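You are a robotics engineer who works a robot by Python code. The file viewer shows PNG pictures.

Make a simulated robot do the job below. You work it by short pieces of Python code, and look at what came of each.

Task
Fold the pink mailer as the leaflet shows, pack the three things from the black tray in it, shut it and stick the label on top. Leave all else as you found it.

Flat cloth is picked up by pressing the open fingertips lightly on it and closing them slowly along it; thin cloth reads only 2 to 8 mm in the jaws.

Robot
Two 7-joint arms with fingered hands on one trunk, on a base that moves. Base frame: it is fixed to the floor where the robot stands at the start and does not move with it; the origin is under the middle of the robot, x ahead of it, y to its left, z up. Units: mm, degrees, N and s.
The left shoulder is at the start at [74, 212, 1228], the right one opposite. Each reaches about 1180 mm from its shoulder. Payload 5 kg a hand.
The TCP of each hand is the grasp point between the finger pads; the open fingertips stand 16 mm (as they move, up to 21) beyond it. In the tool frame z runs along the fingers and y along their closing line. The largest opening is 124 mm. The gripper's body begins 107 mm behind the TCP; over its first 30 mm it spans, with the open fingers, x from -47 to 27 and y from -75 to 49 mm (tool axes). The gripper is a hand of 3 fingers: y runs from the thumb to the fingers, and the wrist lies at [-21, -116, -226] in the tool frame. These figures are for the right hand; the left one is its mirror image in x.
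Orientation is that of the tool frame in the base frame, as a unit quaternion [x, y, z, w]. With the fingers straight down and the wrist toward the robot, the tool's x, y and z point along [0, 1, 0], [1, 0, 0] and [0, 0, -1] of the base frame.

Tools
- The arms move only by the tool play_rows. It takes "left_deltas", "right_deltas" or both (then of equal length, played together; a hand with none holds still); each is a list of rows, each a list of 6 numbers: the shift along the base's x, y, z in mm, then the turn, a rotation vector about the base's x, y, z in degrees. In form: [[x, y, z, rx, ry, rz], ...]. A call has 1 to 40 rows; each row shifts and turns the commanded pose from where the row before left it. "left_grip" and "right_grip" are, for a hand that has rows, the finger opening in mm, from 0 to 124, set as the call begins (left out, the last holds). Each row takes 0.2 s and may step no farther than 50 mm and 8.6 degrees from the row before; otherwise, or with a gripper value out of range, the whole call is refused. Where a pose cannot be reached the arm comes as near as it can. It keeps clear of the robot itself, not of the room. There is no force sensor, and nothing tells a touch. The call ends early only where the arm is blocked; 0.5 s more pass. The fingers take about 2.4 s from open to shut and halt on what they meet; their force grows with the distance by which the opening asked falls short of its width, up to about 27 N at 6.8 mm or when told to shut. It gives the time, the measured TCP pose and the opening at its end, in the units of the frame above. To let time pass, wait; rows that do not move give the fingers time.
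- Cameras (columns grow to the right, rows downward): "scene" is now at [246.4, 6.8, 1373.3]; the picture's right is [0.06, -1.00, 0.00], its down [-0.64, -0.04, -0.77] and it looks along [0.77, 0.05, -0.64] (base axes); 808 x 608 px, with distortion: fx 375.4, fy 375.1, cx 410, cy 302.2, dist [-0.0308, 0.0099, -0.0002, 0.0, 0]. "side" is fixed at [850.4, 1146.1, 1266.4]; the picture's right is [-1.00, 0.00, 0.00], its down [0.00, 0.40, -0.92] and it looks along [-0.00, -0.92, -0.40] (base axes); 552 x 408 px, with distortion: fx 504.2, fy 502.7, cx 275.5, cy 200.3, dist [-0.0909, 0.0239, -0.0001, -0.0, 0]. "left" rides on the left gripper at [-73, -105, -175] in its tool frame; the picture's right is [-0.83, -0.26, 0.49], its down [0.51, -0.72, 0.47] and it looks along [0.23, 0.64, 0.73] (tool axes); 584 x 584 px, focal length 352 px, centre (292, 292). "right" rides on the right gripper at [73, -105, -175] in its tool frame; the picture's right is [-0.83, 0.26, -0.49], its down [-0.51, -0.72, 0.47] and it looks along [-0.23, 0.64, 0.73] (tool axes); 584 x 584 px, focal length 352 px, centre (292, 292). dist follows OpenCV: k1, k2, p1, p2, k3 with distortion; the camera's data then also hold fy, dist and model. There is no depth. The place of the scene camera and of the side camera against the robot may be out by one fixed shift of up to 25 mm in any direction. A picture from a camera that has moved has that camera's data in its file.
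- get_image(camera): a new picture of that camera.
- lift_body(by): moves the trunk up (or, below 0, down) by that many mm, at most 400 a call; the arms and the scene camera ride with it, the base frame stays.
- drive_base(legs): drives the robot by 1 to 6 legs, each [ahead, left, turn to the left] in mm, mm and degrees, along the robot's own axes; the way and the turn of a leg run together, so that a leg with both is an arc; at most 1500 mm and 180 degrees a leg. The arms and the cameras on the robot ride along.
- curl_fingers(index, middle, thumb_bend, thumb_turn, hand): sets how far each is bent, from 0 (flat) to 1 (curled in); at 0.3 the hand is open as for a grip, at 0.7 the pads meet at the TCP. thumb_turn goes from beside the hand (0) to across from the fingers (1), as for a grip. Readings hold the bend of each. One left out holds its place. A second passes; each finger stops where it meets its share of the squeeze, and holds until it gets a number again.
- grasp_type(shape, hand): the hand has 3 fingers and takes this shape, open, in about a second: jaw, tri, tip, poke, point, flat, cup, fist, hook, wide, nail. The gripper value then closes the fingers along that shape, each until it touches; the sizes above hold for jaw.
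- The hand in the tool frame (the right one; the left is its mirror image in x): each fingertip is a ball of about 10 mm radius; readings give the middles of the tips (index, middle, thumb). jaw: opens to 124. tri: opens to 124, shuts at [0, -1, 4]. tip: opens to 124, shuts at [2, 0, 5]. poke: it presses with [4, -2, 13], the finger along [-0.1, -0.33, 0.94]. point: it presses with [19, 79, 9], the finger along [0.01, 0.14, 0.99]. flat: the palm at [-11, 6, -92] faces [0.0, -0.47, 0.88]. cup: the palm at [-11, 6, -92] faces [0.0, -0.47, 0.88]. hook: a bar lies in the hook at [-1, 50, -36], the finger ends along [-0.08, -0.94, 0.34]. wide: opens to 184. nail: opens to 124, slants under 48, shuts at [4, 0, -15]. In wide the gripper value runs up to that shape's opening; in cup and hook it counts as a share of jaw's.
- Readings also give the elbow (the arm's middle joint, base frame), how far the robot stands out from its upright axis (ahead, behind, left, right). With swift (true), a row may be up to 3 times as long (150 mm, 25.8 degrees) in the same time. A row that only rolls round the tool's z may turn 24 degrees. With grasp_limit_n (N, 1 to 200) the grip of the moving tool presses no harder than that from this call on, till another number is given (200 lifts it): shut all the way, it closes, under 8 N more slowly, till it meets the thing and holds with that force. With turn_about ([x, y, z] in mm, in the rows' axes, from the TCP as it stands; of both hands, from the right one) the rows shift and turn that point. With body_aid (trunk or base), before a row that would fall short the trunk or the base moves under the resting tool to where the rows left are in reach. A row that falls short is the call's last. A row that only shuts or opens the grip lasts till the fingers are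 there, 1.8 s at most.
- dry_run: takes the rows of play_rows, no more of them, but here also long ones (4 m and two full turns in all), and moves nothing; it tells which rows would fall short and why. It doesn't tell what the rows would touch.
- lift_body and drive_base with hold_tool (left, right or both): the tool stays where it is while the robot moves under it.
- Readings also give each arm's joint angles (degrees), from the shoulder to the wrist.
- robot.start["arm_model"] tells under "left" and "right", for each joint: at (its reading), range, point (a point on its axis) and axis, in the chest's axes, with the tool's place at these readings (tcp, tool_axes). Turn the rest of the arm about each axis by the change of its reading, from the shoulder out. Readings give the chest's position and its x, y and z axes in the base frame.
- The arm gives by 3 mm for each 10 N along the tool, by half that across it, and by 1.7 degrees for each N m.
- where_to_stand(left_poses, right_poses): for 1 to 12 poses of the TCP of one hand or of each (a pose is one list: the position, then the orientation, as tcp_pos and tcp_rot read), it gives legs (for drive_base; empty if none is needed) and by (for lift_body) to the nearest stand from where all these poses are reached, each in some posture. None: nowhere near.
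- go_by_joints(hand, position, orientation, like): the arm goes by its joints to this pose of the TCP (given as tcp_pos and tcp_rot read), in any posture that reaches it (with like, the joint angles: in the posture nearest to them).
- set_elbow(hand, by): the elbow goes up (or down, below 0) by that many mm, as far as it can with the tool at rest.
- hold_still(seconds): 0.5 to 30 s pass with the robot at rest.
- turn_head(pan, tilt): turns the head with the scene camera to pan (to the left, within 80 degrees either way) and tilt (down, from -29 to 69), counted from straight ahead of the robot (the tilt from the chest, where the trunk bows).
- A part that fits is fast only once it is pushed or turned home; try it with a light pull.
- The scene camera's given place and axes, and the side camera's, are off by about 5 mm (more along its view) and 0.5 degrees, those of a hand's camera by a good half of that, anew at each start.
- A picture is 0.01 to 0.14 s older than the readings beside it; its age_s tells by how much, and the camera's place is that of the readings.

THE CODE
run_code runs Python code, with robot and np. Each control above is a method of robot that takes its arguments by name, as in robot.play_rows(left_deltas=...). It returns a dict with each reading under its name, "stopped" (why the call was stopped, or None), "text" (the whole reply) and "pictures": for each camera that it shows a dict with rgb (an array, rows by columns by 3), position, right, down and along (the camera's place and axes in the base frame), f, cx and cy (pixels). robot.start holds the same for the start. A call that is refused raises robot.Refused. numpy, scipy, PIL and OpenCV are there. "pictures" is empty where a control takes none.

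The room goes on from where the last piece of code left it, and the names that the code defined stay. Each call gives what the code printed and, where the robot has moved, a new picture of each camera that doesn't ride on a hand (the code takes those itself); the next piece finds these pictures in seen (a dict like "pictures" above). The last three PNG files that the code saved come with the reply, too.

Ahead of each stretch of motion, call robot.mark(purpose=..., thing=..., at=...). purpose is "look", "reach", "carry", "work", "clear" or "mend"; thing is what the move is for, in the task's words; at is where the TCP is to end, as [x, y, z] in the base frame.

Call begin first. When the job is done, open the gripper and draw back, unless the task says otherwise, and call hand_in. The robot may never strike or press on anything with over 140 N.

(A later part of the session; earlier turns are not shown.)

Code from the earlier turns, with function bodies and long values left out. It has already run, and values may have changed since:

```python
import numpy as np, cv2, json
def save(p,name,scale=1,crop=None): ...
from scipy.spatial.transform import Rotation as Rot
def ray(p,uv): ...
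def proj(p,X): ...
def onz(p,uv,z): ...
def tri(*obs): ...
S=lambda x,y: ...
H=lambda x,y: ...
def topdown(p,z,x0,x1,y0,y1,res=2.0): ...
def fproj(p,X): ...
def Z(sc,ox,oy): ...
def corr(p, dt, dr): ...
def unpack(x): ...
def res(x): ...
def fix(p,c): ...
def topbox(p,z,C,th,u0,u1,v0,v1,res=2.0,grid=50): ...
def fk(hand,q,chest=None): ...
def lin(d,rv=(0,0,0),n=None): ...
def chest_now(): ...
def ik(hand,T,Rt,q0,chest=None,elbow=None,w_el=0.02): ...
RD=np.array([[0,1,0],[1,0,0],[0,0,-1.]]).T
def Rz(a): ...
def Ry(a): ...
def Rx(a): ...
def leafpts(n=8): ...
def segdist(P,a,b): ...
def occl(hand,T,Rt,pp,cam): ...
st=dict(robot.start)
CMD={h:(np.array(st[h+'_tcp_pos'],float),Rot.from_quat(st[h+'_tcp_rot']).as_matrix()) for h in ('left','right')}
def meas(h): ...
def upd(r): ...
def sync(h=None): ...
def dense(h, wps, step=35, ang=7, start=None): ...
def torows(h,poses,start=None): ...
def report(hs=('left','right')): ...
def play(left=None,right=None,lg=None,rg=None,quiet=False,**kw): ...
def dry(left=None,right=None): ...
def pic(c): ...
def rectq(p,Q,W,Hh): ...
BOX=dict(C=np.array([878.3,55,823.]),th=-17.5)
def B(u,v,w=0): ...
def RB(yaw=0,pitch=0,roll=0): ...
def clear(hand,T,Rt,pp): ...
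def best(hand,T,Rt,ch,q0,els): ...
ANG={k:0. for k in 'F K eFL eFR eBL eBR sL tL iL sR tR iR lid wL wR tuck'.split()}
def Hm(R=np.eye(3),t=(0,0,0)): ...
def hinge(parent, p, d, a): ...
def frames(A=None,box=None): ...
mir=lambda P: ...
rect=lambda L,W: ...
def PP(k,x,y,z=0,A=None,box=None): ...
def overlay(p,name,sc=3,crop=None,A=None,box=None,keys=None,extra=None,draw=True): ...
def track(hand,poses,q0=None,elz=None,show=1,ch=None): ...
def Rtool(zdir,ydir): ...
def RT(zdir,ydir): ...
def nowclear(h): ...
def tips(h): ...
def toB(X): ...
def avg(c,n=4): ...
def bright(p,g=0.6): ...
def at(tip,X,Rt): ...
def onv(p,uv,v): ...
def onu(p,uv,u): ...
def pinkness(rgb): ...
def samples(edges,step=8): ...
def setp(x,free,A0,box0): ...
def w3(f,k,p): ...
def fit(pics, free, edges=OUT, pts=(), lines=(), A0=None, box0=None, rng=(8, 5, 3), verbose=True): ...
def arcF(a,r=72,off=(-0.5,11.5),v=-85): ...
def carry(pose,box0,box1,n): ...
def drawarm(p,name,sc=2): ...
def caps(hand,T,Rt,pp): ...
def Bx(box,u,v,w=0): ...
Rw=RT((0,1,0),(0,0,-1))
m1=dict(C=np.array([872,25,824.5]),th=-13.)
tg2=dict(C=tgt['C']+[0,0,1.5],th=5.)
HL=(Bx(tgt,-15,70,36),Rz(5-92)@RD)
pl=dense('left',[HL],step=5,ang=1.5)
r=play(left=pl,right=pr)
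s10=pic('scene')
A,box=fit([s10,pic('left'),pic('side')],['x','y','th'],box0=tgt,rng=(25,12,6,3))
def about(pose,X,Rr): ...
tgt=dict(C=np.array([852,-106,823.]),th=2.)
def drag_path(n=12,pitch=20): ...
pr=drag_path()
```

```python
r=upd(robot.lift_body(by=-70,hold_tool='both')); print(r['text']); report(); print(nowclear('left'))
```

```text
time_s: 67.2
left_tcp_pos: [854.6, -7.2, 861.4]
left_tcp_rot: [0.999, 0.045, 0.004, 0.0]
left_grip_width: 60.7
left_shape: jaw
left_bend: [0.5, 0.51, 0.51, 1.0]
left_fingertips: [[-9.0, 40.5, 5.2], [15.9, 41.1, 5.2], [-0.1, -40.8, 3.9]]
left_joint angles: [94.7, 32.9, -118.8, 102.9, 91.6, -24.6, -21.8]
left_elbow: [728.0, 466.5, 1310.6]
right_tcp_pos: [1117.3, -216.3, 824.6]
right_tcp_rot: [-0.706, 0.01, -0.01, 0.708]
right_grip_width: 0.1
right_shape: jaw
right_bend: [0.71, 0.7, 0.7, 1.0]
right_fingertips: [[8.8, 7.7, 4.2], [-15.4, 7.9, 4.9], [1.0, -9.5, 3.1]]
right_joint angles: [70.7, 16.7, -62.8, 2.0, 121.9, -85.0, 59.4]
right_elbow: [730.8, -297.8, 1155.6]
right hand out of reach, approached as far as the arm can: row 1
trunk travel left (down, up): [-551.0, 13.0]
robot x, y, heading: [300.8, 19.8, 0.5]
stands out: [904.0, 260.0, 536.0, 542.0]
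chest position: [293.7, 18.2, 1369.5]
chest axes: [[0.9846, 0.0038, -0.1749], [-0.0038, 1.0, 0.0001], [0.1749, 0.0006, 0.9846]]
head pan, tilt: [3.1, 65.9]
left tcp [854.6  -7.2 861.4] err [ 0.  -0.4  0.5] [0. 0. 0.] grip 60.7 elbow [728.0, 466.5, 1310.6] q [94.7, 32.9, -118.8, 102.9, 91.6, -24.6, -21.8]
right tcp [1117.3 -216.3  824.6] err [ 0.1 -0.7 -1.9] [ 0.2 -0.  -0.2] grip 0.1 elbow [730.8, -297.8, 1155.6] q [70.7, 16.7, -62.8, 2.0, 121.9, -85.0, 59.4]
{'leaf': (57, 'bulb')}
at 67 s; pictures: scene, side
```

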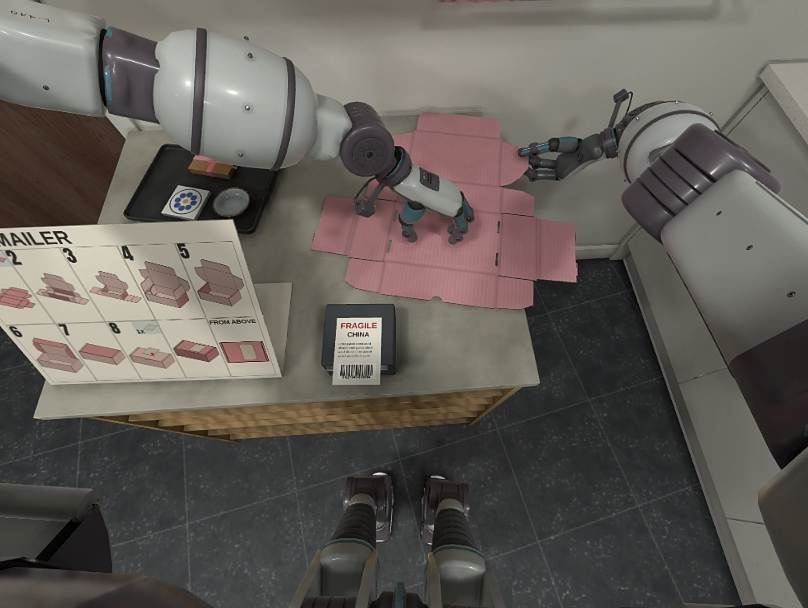

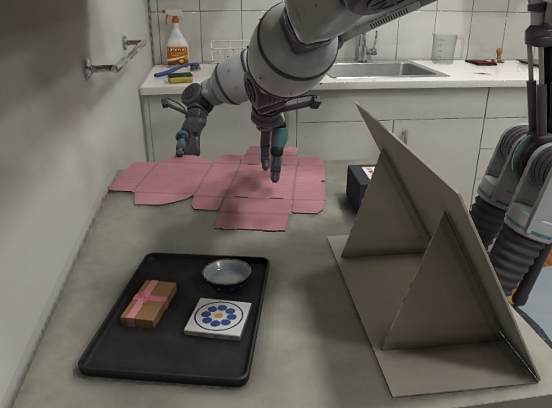

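```python
sync()
p,Rr=CMD['right']; R2=Rot.from_rotvec(-Rr[:,0]*np.radians(8)).as_matrix()
p2,Rr2=about((p,Rr),p+Rr[:,2]*5,R2)
pr=dense('right',[(p2+[-20,0,0],Rr2)],step=7,ang=3)
rr=dry(right=pr)
if 'every row' in rr['text']:
    r=play(right=pr); sync('right')
    r=upd(robot.lift_body(by=-70,hold_tool='both')); print(r['text']); report(); print(nowclear('left'))
```

```text
right hand would fall short: row 1, 2, 3 (row 1: joint 4 at its end (1 is at the shoulder); short by 7.0 mm and 2.0 degrees; another posture of the arm reaches the last pose; with body_aid the robot looks for a place from which the rows are in reach)
right fingertips at the last pose, as now bent (base frame): [[1107.0, -214.0, 818.0], [1083.0, -212.0, 817.0], [1099.0, -212.0, 835.0]]
at 67 s; pictures: scene, side
```

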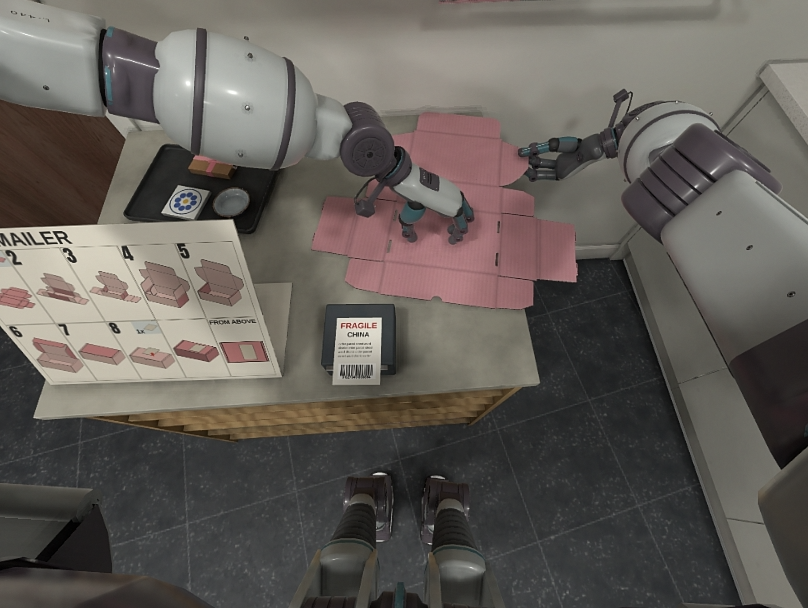

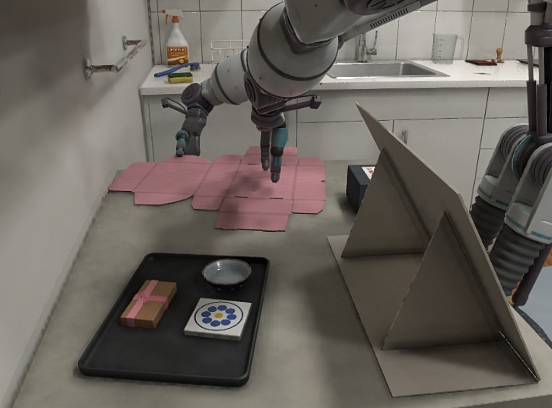

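```python
q0=np.array(st['right_joint angles']); ch=chest_now()
for q4 in (2,5,10,15,20,30,40):
    q=q0.copy();q[3]=q4; pp=fk('right',q,ch)[2]; print(q4,round(np.linalg.norm(pp[5]-pp[1]),1),end='; ')
T0,R0,pp0=fk('right',q0,ch); off=meas('right')[0]-T0; print(off)
Tn,Rn=p2+[-20,0,0],Rr2
q1,e,pp=ik('right',Tn-off,Rn,q0+[-10,10,0,30,0,10,10],ch); print(q1,e)
for t in np.linspace(0,1,6):
    a,b,c=fk('right',q0+(q1-q0)*t,ch); print(a+off,np.degrees(Rot.from_matrix(b@R0.T).as_rotvec()))
for d in ([-10,0,0],[-20,0,10],[0,0,10],[-30,0,0]):
    print(d); rr=robot.dry_run(right_deltas=[d+[0,0,0]]); print(rr['text'][:160])
```

```text
2 921.2; 5 922.4; 10 922.9; 15 921.6; 20 918.6; 30 907.4; 40 889.3; [-0.3  0.2  1.9]
[ 64.   34.  -66.   42.1 116.4 -70.8  80.4] 0.0017867090287562782
[1117.3 -216.3  824.6] [-0. -0.  0.]
[1121.4 -220.7  822. ] [-1.9  0.2  0. ]
[1121.7 -223.   820.9] [-3.8  0.3 -0. ]
[1117.8 -223.   821. ] [-5.4  0.3 -0.1]
[1109.7 -220.8  822.5] [-6.9  0.2 -0.1]
[1097.3 -216.3  825.3] [-8.1  0.1 -0.2]
[-10, 0, 0]
right hand would fall short: row 1 (row 1: joint 4 at its end (1 is at the shoulder); short by 9.0 mm and 0.0 degrees; another posture of the arm reaches the la
[-20, 0, 10]
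right hand would fall short: row 1 (row 1: joint 4 at its end (1 is at the shoulder); short by 22.0 mm and 0.0 degrees; another posture of the arm reaches the l
[0, 0, 10]
right hand would fall short: row 1 (row 1: joint 4 at its end (1 is at the shoulder); short by 6.0 mm and 0.0 degrees; another posture of the arm reaches the la
[-30, 0, 0]
right hand would fall short: row 1 (row 1: joint 4 at its end (1 is at the shoulder); short by 28.0 mm and 0.0 degrees; another posture of the arm reaches the l
at 67 s; pictures: scene, side
```

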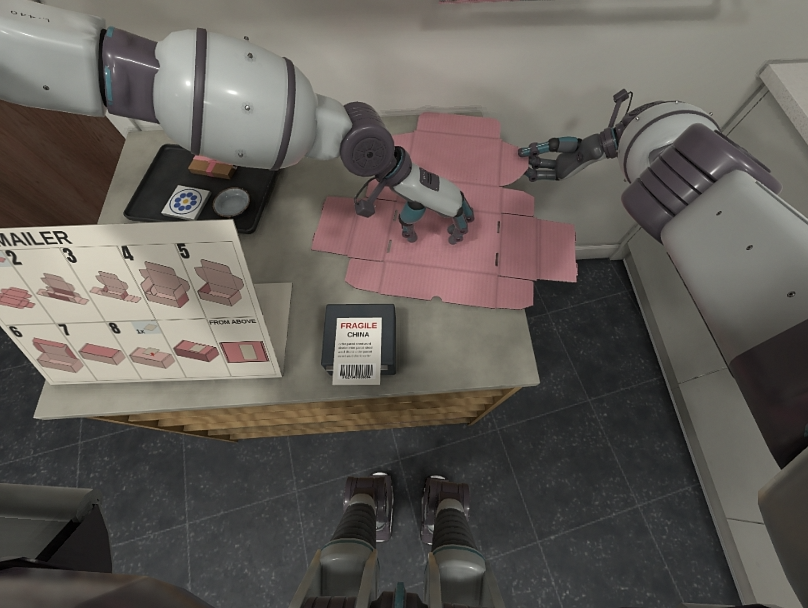

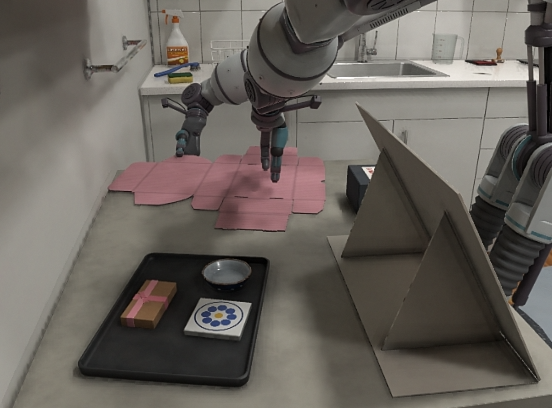

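```python
robot.mark(purpose='mend',thing='pink mailer, to the table edge',at=[float(x) for x in Tn])
Tn=Tn+[0,0,2]
def goj(hand,T,Rt,like):
    r=upd(robot.go_by_joints(hand=hand,position=[float(x) for x in T],orientation=[float(x) for x in Rot.from_matrix(Rt).as_quat()],like=[float(x) for x in like]))
    CMD[hand]=(np.array(T,float),Rt); print(r['stopped']); report([hand]); return r
r=goj('right',Tn,Rn,q1)
r=upd(robot.lift_body(by=-70,hold_tool='both')); print(r['text']); report(); print(nowclear('left'))
s10=pic('scene'); A,box=fit([s10,pic('left'),pic('side')],['x','y','th'],rng=(25,12,6,3)); overlay(s10,'s.png',None,box=box)
```

```text
None
right tcp [1097.  -216.   827.6] err [-0.3  0.3  0.3] [ 0.3  0.1 -0.3] grip 0.1 elbow [656.8, -433.2, 1136.6] q [64.2, 34.2, -67.3, 42.2, 117.8, -70.5, 80.2]
time_s: 71.1
left_tcp_pos: [855.4, -7.7, 861.6]
left_tcp_rot: [0.999, 0.046, 0.005, 0.001]
left_grip_width: 60.7
left_shape: jaw
left_bend: [0.5, 0.51, 0.51, 1.0]
left_fingertips: [[-9.0, 40.5, 5.2], [15.9, 41.1, 5.2], [-0.1, -40.8, 3.9]]
left_joint angles: [111.0, 37.6, -115.1, 114.1, 84.0, -30.2, -10.2]
left_elbow: [754.5, 498.2, 1268.0]
right_tcp_pos: [1097.5, -215.5, 828.9]
right_tcp_rot: [0.754, -0.01, 0.012, -0.656]
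right_grip_width: 0.1
right_shape: jaw
right_bend: [0.71, 0.71, 0.7, 1.0]
right_fingertips: [[10.3, 7.1, 4.5], [-17.0, 7.5, 4.5], [1.0, -9.5, 3.1]]
right_joint angles: [75.9, 46.2, -66.7, 65.4, 116.1, -67.1, 93.0]
right_elbow: [654.1, -514.8, 1093.4]
trunk travel left (down, up): [-481.0, 83.0]
robot x, y, heading: [300.8, 19.8, 0.5]
stands out: [883.0, 260.0, 566.0, 622.0]
chest position: [337.3, 18.4, 1298.1]
chest axes: [[0.9258, 0.0036, -0.3781], [-0.0039, 1.0, 0.0], [0.3781, 0.0015, 0.9258]]
head pan, tilt: [3.1, 65.9]
left tcp [855.4  -7.7 861.6] err [ 0.8 -0.5  0.2] [-0.1 -0.1  0.1] grip 60.7 elbow [754.5, 498.2, 1268.0] q [111.0, 37.6, -115.1, 114.1, 84.0, -30.2, -10.2]
right tcp [1097.5 -215.5  828.9] err [0.2 0.8 1.6] [-0.1 -0.3 -0.1] grip 0.1 elbow [654.1, -514.8, 1093.4] q [75.9, 46.2, -66.7, 65.4, 116.1, -67.1, 93.0]
{'leaf': (56, 'bulb')}
pose [855.8 -32.2 823. ] -5.07 {} rms 0.93 [146, 33, 179]
s.png crop (271, 86, 622, 356) sc 3.989
at 71 s; pictures: scene, side, s.png
```

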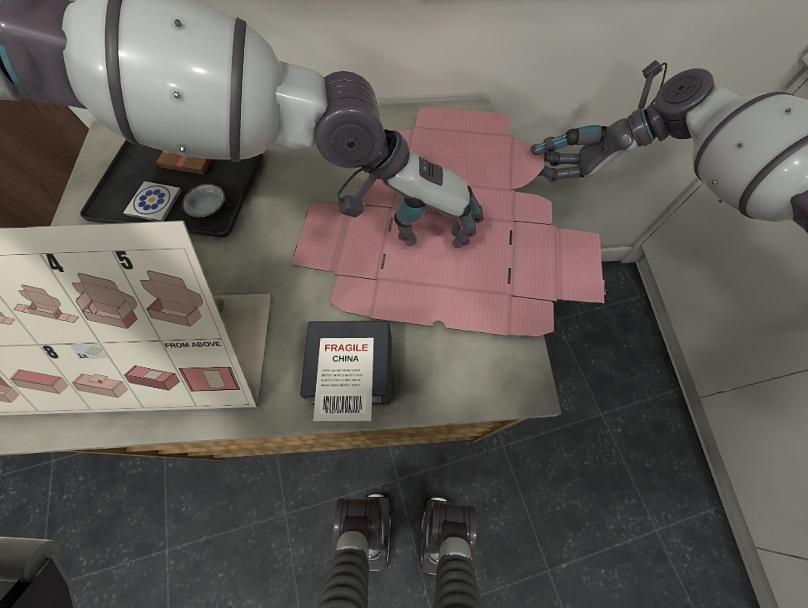

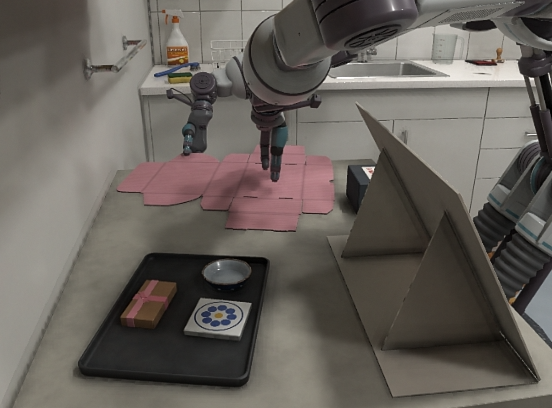

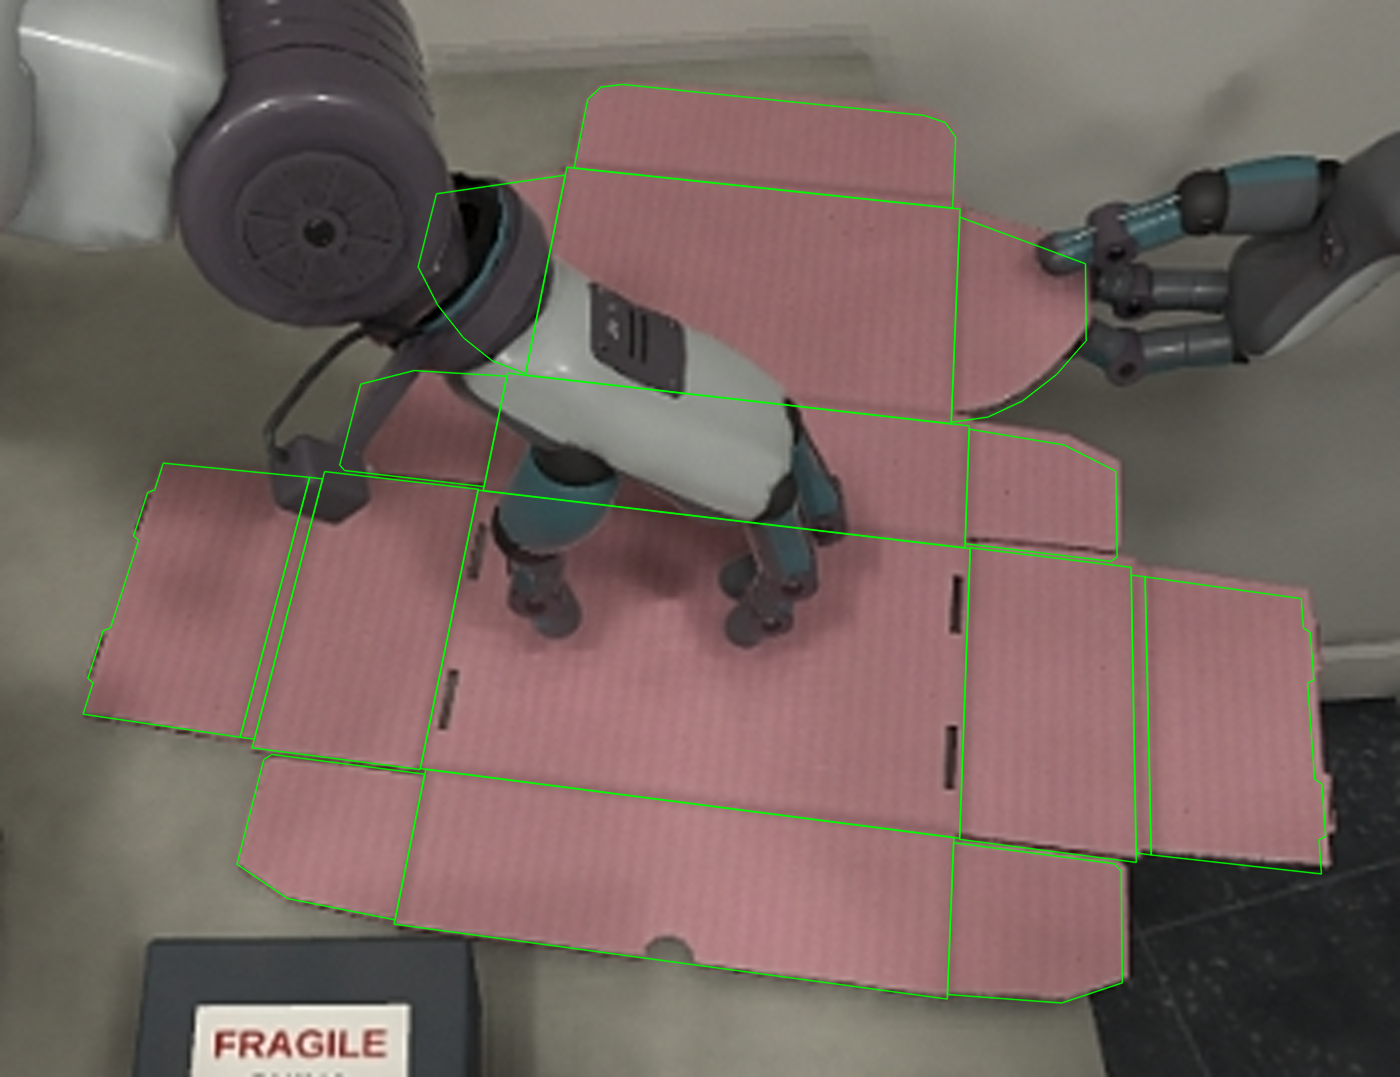

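```python
_play=play
def play(left=None,right=None,check=True,**kw):
    if check:
        a={}
        for h,v in (('left',left),('right',right)):
            if v: a[h+'_deltas']=torows(h,v[:40])
        if len(a)==2:
            n=max(len(v) for v in a.values())
            for k in a: a[k]=a[k]+[[0]*6]*(n-len(a[k]))
        t=robot.dry_run(**a)['text']
        if 'every row is in reach' not in t: print(t); raise RuntimeError('not in reach')
    r=_play(left=left,right=right,**kw)
    for k in r:
        if 'reach' in k or 'short' in k: print('!!',k,r[k]); sync()
    return r
BOX.update(C=np.array([855.8,-32.2,823.]),th=-5.07)
tgt=dict(C=np.array([862,-97,820.]),th=4.5)
pr=carry(CMD['right'],BOX,tgt,10); o=track('right',pr,show=3)
tgt['C'][2]=823
HL=(Bx(tgt,-15,70,34),Rz(4-92)@RD); pl=dense('left',[HL],step=3); _=track('left',pl,show=20)
robot.mark(purpose='carry',thing='pink mailer, to the table edge',at=[float(x) for x in pr[-1][0]])
if o[-1][0][3]>28:
    r=play(left=pl,right=pr)
    s10=pic('scene'); A,box=fit([s10,pic('left'),pic('side')],['x','y','th'],box0=tgt,rng=(25,12,6,3)); overlay(s10,'s.png',None,box=box); print(nowclear('left'))
```

```text
0 [1100. -218.  827.] [ 76.  46. -67.  64. 116. -68.  92.] 0.0 [ 656. -510. 1091.] {}
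3 [1111. -225.  826.] [ 78.  43. -67.  58. 117. -73.  87.] 0.0 [ 674. -493. 1091.] {}
6 [1123. -233.  825.] [ 80.  39. -67.  50. 117. -78.  81.] 0.0 [ 697. -469. 1093.] {}
9 [1131. -238.  824.] [ 82.  36. -67.  43. 116. -82.  77.] 0.0 [ 714. -448. 1096.] {}
0 [853. -10. 861.] [ 111.   38. -115.  114.   84.  -30.  -11.] 0.0 [ 753.  497. 1266.] {'leaf': (55, 'bulb')}
8 [842. -28. 857.] [ 110.   35. -115.  114.   85.  -31.  -12.] 0.0 [ 762.  482. 1260.] {'leaf': (54, 'bulb')}
left tcp [842.5 -30.4 856.3] err [ 0.9 -2.  -0.7] [0.1 0.2 0.1] grip 60.7 elbow [762.9, 480.4, 1258.8] q [110.0, 35.0, -114.6, 113.6, 85.2, -30.8, -12.0]
right tcp [1130.4 -238.5  824.6] err [-0.3 -0.2  0.3] [ 0.2 -0.   0.1] grip 0.1 elbow [712.1, -445.0, 1096.1] q [81.4, 36.2, -66.6, 43.0, 115.9, -81.8, 76.9]
pose [864.7 -93.8 823. ] 3.78 {} rms 0.65 [168, 59, 182]
s.png crop (307, 87, 658, 344) sc 3.989
{'leaf': (54, 'bulb')}
at 74 s; pictures: scene, side, s.png
```

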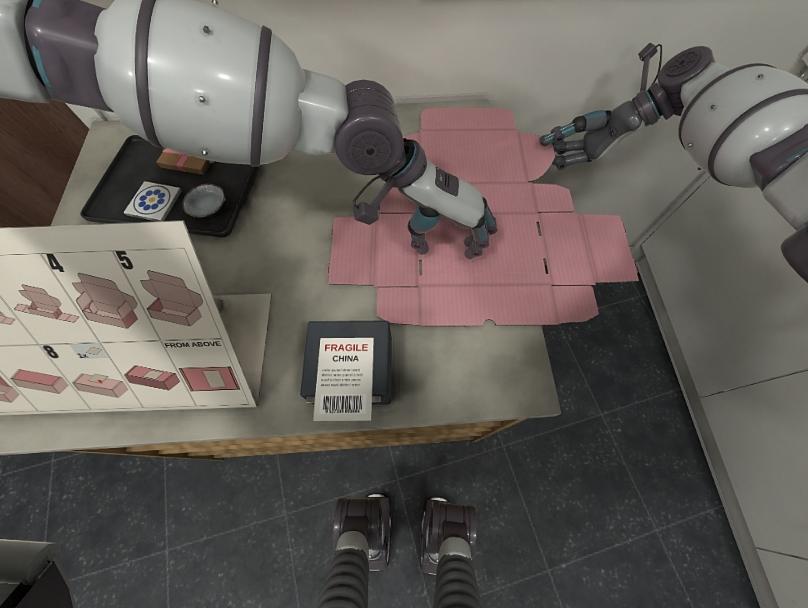

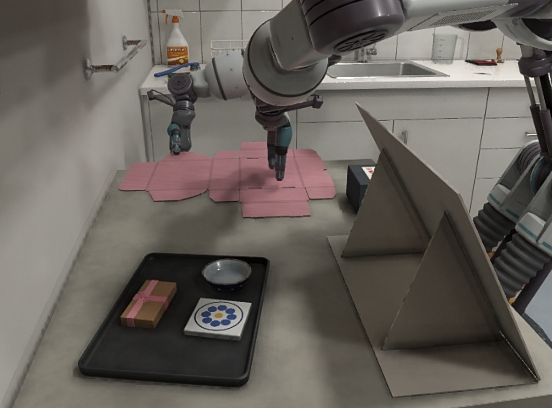

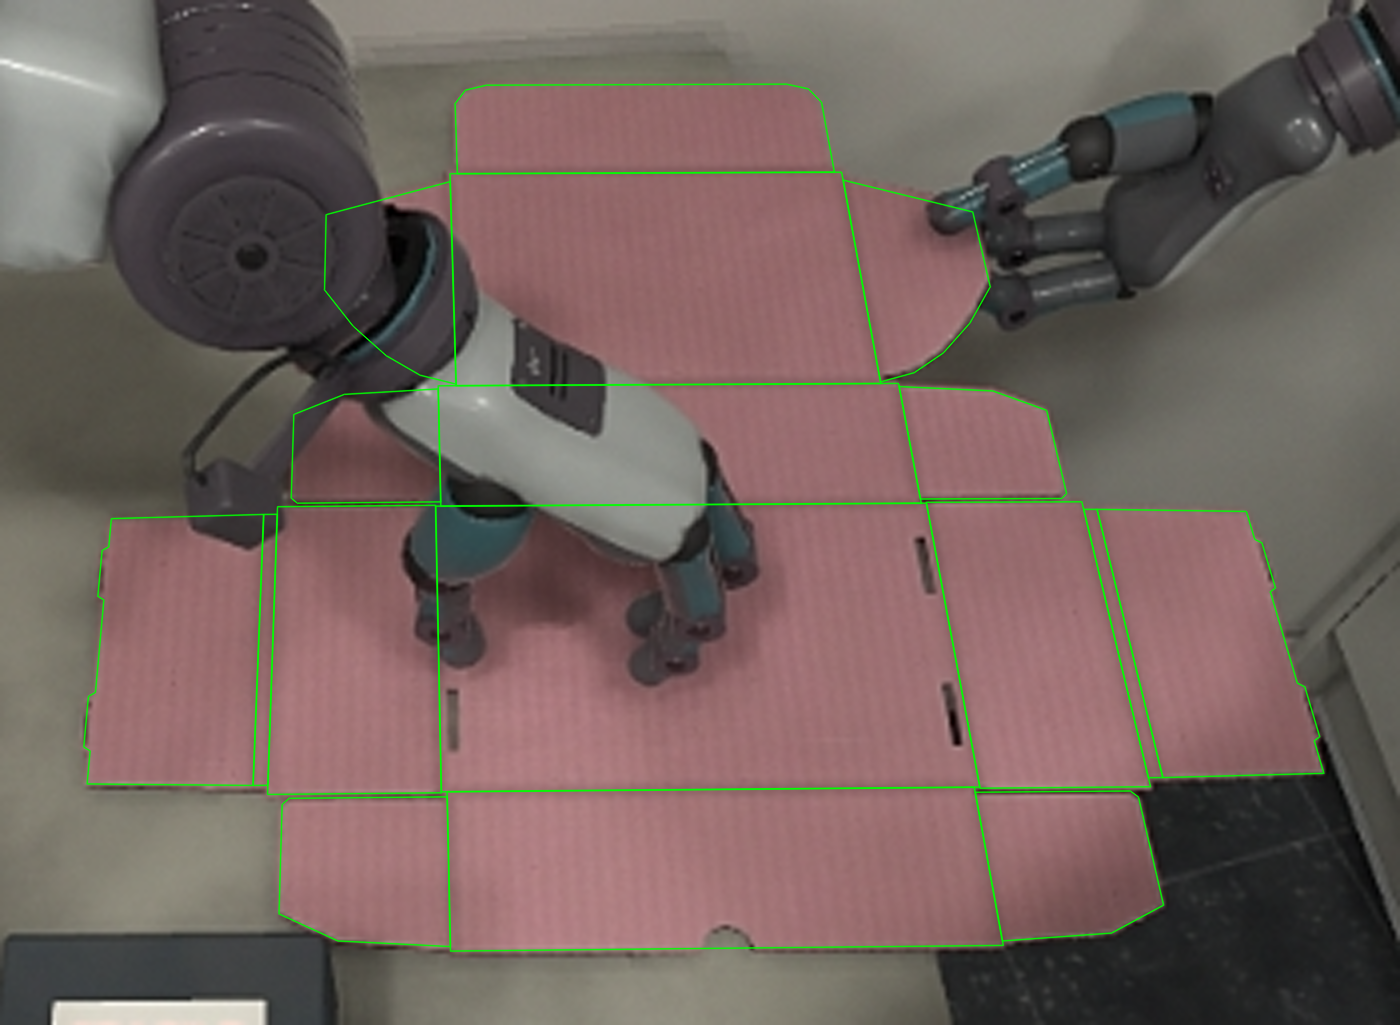

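```python
BOX.update(C=np.array([864.7,-93.8,823.]),th=3.8)
pr0=dense('right',[(CMD['right'][0]+[0,-8,-0.5],None)],step=4)
BOX['C']=BOX['C']+[0,-8,0]
pl0=dense('left',[(B(-40,68,24),RB(-92)),(B(-40,68,11.5),RB(-92),4)],step=12)
def foldpath(pose,X,ax,a0,a1,step=5):
    n=int(np.ceil(abs(a1-a0)/step)); ax=np.array(ax,float)
    return [about(pose,X,Rot.from_rotvec(ax*np.radians((a1-a0)*i/n)).as_matrix()) for i in range(1,n+1)]
eu,ev=Rz(BOX['th'])[:,0],Rz(BOX['th'])[:,1]
pr1=foldpath(pr0[-1],B(77,0,-0.5),-ev,0,100,6)
print(toB(pr0[-1][0]),toB(pr1[-1][0])); _=track('right',pr1,show=4); _=track('left',pl0,show=9)
robot.mark(purpose='work',thing='back wall of the pink mailer',at=[float(x) for x in pr1[-1][0]])
r=play(left=pl0,right=pr0); print(toB(tips('left')))
r=play(right=pr1[:8])
s11=pic('scene'); d11=pic('side'); A=dict(ANG,K=47); overlay(s11,'s.png',None,A=A); overlay(d11,'d.png',None,A=A)
```

```text
[ 255.9 -161.9    0.8] [  44.7 -161.9  175.4]
0 [1130. -246.  842.] [ 80.  40. -64.  50. 115. -78.  76.] 0.0 [ 694. -474. 1097.] {'rail': (114, 'cam')}
4 [1107. -248.  911.] [ 72.  52. -56.  73. 114. -59.  69.] 0.0 [ 615. -549. 1099.] {'rail': (112, 'cam')}
8 [1059. -251.  966.] [ 59.  61. -46.  90. 119. -41.  54.] 0.0 [ 533. -597. 1100.] {}
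12 [ 993. -256.  997.] [ 37.  64. -28. 102. 135. -28.  20.] 0.0 [ 447. -614. 1078.] {}
16 [ 920. -260.  998.] [ 16.  54.  -7. 106. 153. -33. -21.] 0.0 [ 363. -580. 1006.] {}
0 [834. -31. 854.] [ 110.   35. -115.  114.   84.  -30.  -11.] 0.0 [ 763.  480. 1259.] {'leaf': (50, 'bulb')}
6 [820. -37. 834.] [ 109.   34. -117.  115.   79.  -29.   -7.] 0.0 [ 766.  473. 1250.] {'leaf': (37, 'bulb'), 'disp': (105, 'cam')}
left tcp [820.1 -39.8 839.4] err [-0.2 -3.2  4.9] [ 0.1  0.2 -0.2] grip 60.7 elbow [767.2, 473.3, 1248.8] q [108.4, 34.0, -115.6, 114.6, 80.0, -29.7, -7.7]
right tcp [1130.7 -246.4  822.9] err [-0.  -0.1 -0.9] [ 0.3 -0.1  0.2] grip 0.1 elbow [714.4, -443.3, 1096.1] q [81.5, 35.9, -66.4, 41.3, 115.9, -82.5, 75.7]
[[-50.6  25.7  11.3]
 [-26.1  23.2  11.1]
 [-38.9 105.6  12.6]]
right tcp [1073.8 -250.7  953.2] err [ 0.9 -0.5 -1.1] [-0.2 -0.3 -0.1] grip 0.1 elbow [554.9, -586.0, 1107.6] q [64.9, 59.4, -52.0, 86.5, 118.2, -44.2, 57.9]
s.png crop (312, 12, 663, 345) sc 3.604
d.png crop (128, 64, 355, 236) sc 6.167
at 78 s; pictures: scene, side, s.png, d.png
```

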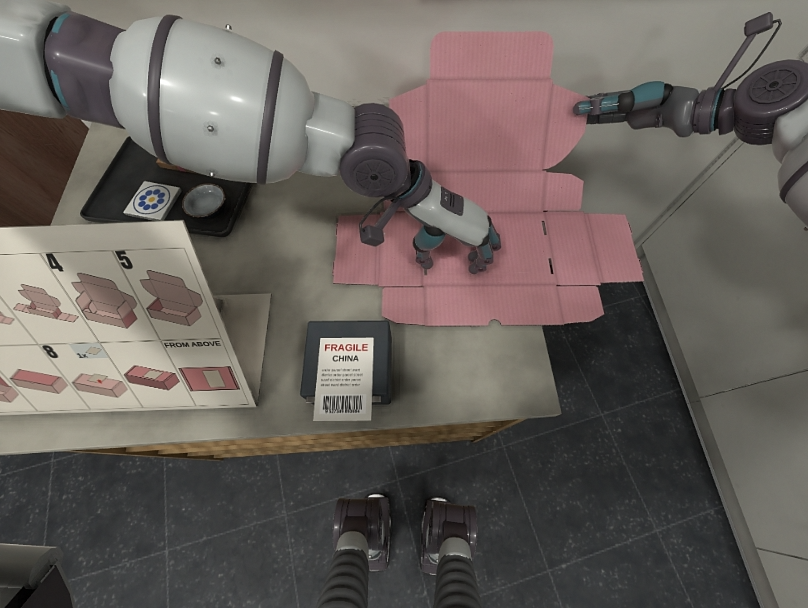

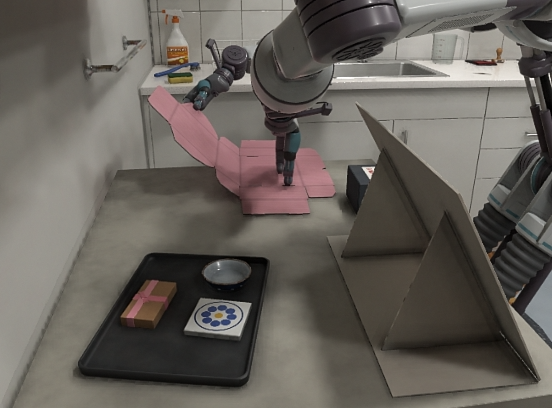

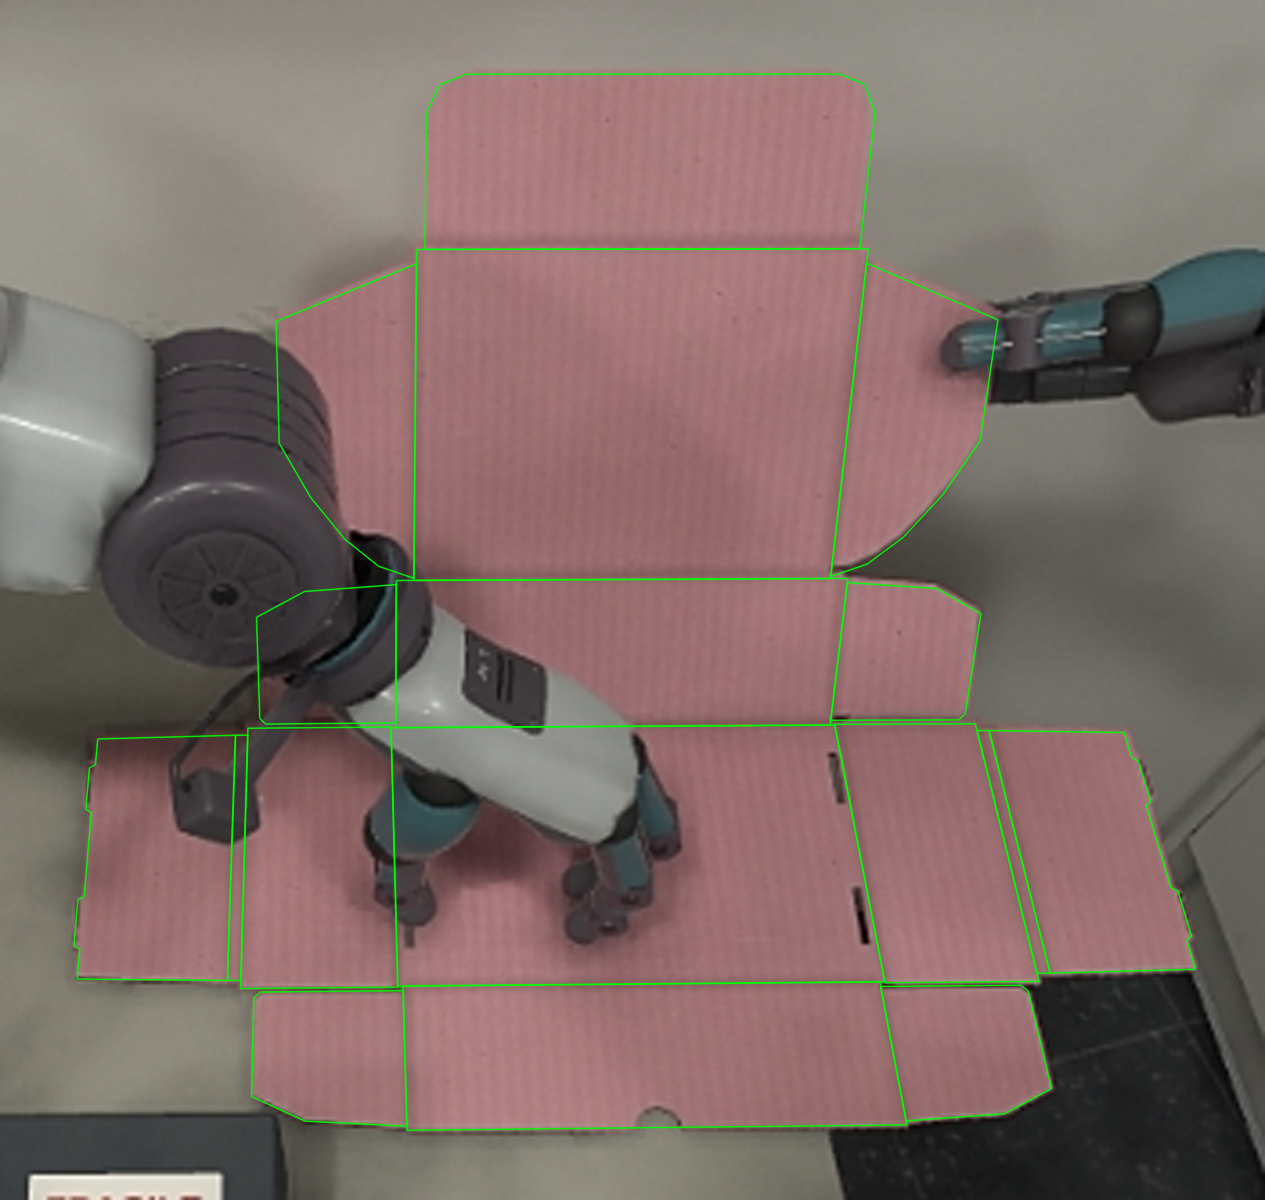

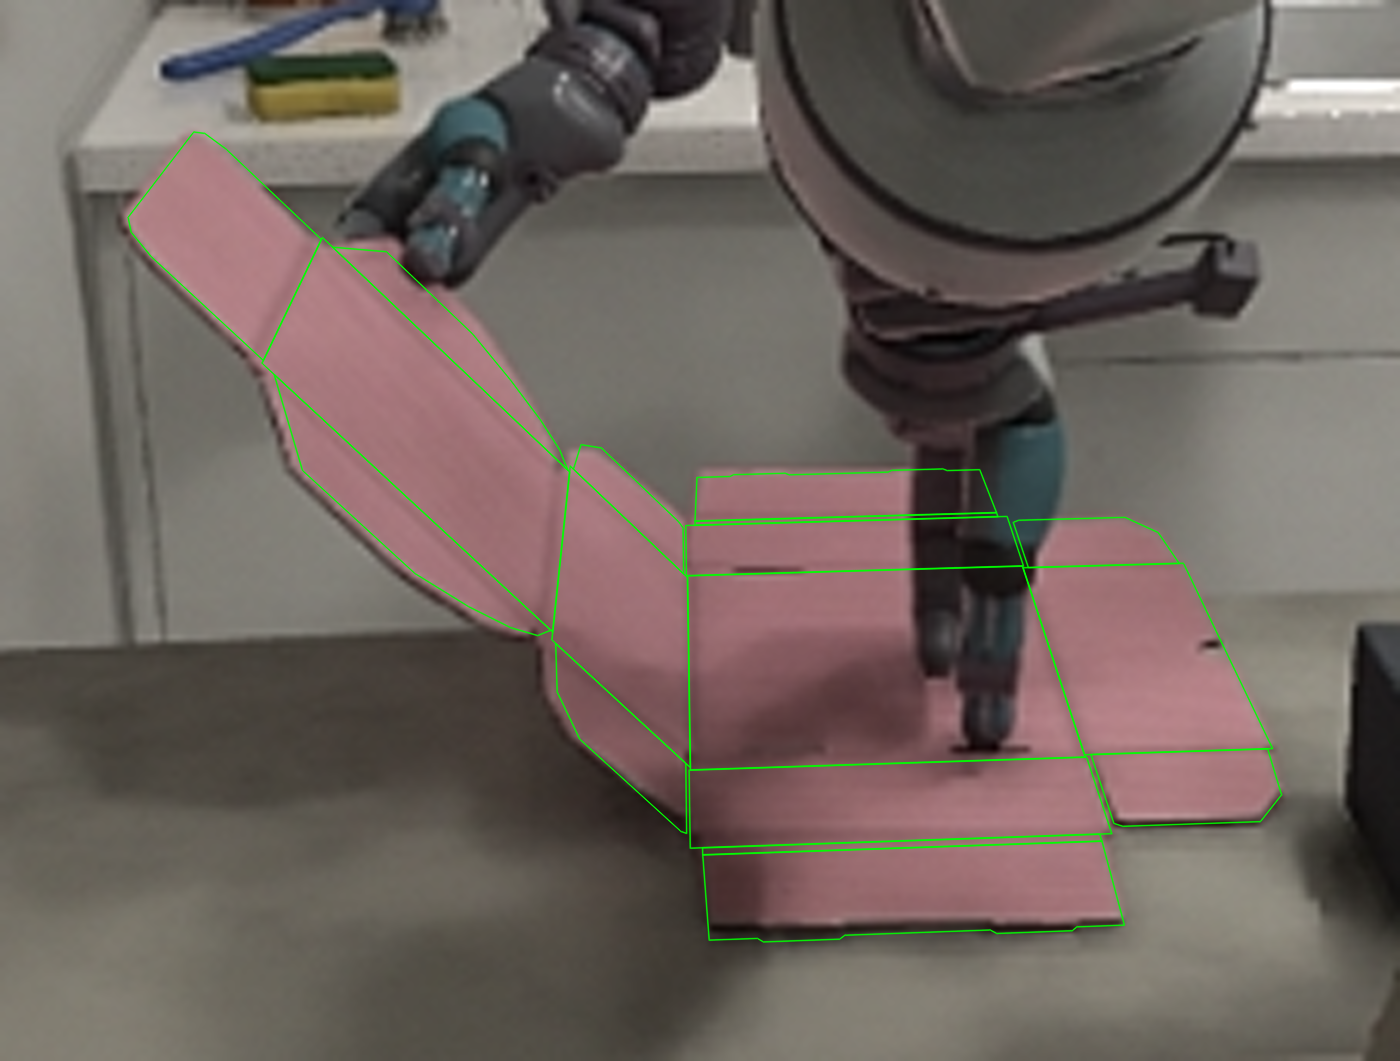

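```python
r=play(right=pr1[8:])
d11=pic('side'); A=dict(ANG,K=100); overlay(d11,'a.png',5,(150,20,360,240),A=A)
r=play(right=[CMD['right']],rg=110); print(toB(tips('right')))
d12=avg('side'); s12=avg('scene'); overlay(d12,'d.png',5,(150,20,360,240),A=dict(ANG,K=85),extra=tips('right'))
```

```text
right tcp [ 917.8 -260.9  998.4] err [-2.2 -0.6 -0. ] [-0.2 -0.3 -0.2] grip 0.2 elbow [356.2, -542.4, 964.8] q [15.1, 47.6, -0.4, 105.7, 139.7, -36.8, -10.3]
a.png crop (150, 20, 360, 240) sc 5
right tcp [ 918.1 -260.6  998.5] err [-1.9 -0.3  0.1] [-0.1 -0.4 -0.1] grip 113.0 elbow [353.7, -545.1, 965.5] q [15.1, 47.4, -0.4, 105.6, 139.7, -36.8, -10.4]
[[ 109.3 -167.3  197.3]
 [ 109.1 -166.3  171.7]
 [ -20.2 -149.   162.6]]
d.png crop (150, 20, 360, 240) sc 5
at 83 s; pictures: scene, side, a.png, d.png
```

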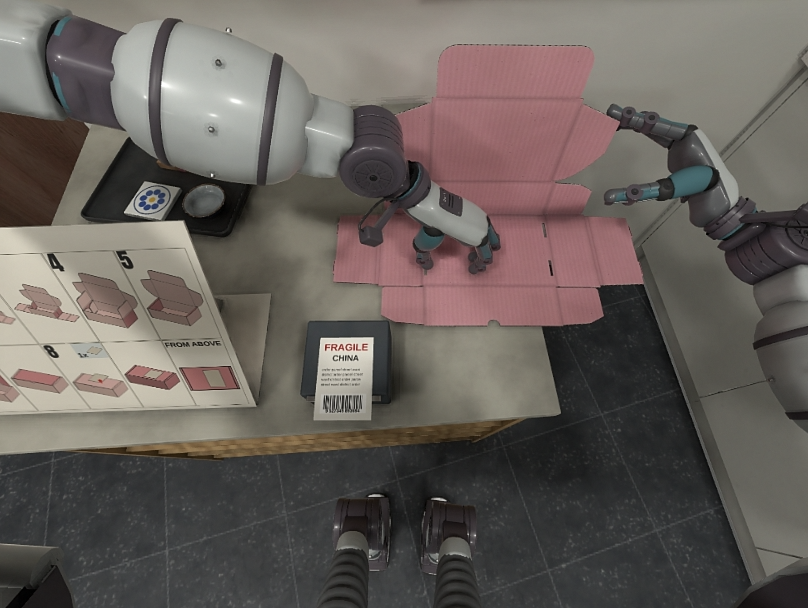

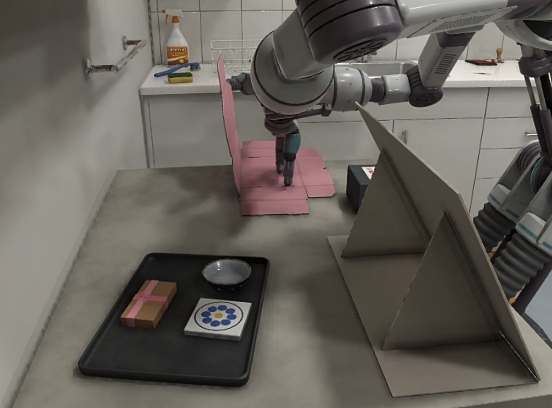

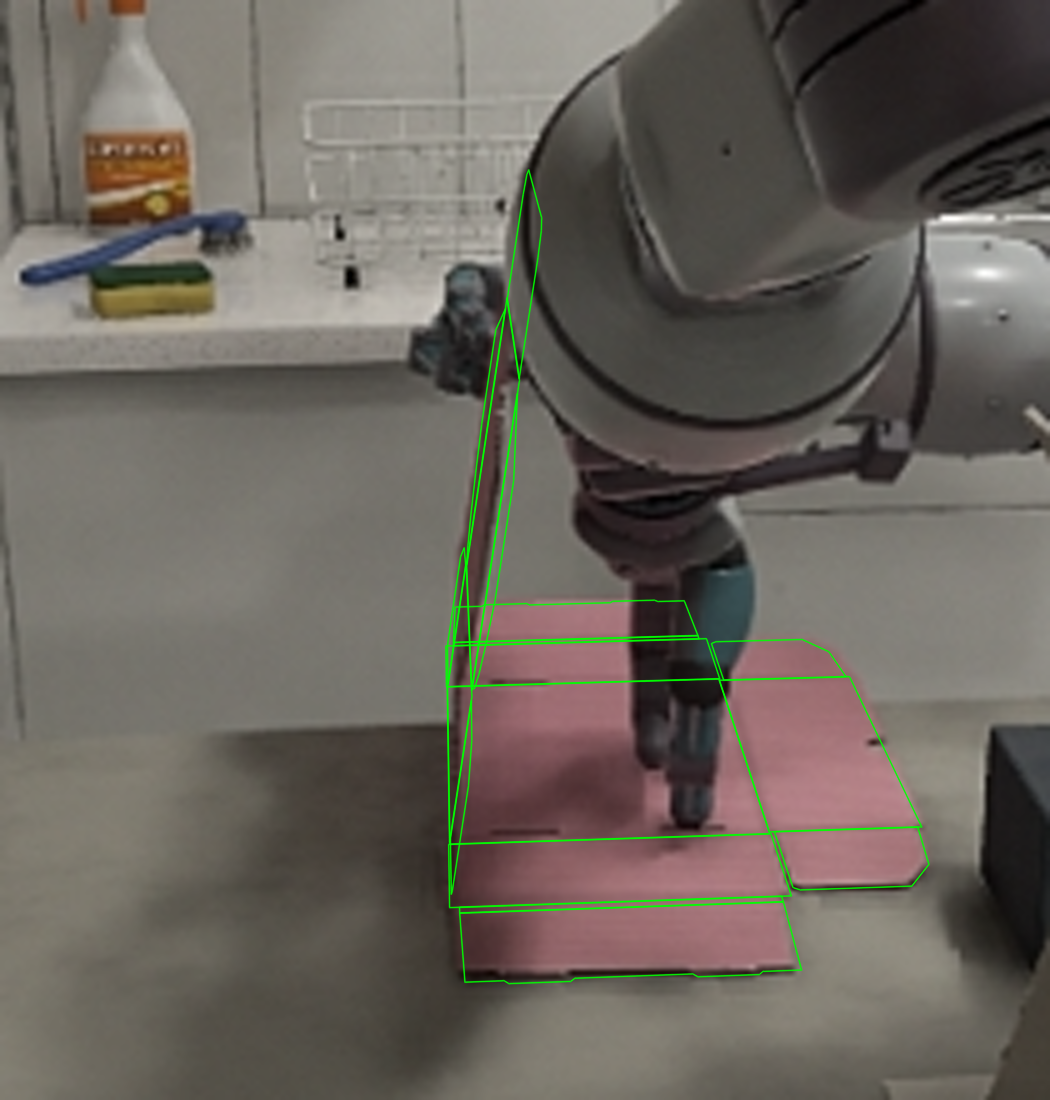

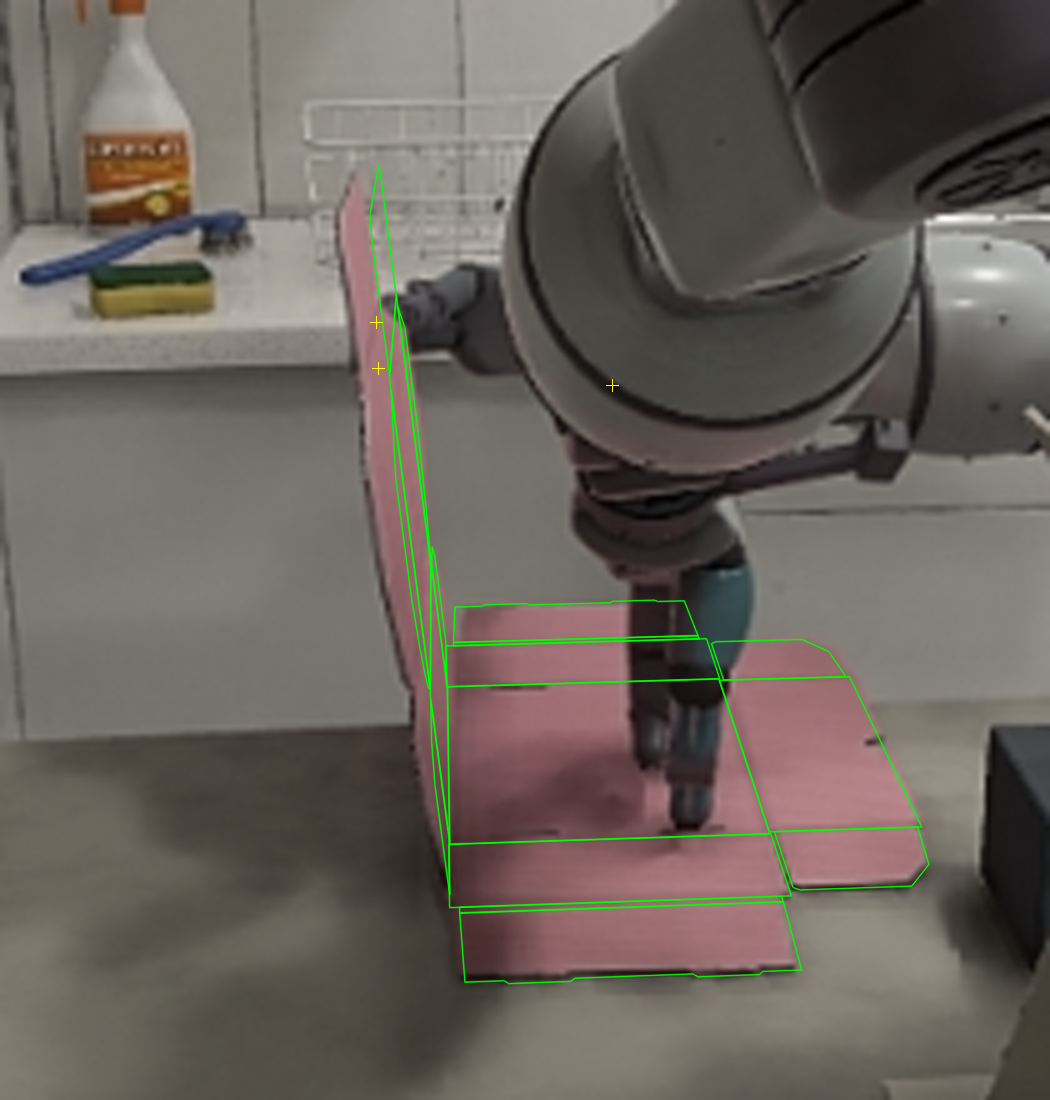

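```python
robot.mark(purpose='look',thing='spring-back of the back wall',at=[float(x) for x in B(120,-162,170)])
P100=CMD['right']
pr=foldpath(P100,B(77,0,-0.5),-ev,100,76,6)
r=play(right=pr); print(toB(tips('right')))
d12=avg('side'); s12=avg('scene')
A,box=fit([d12,s12],['K','lid','x','y'],A0=dict(ANG,K=70),rng=(40,20,10,5,3))
overlay(d12,'d.png',5,(120,20,360,240),A=A,box=box,extra=tips('right'))
```

```text
right tcp [ 994.2 -253.1  996.4] err [0.  2.3 0. ] [ 0.1 -0.1  0. ] grip 111.1 elbow [450.1, -609.9, 1069.9] q [37.0, 62.6, -26.8, 101.2, 132.9, -28.9, 22.1]
[[ 184.3 -163.2  165.8]
 [ 178.1 -163.7  142.7]
 [  56.5 -146.7  187.5]]
pose [ 863.3 -105.2  823. ] 3.8 {'K': 60.9, 'lid': -2.7} rms 1.14 [148, 172]
d.png crop (120, 20, 360, 240) sc 5
at 85 s; pictures: scene, side, d.png
```

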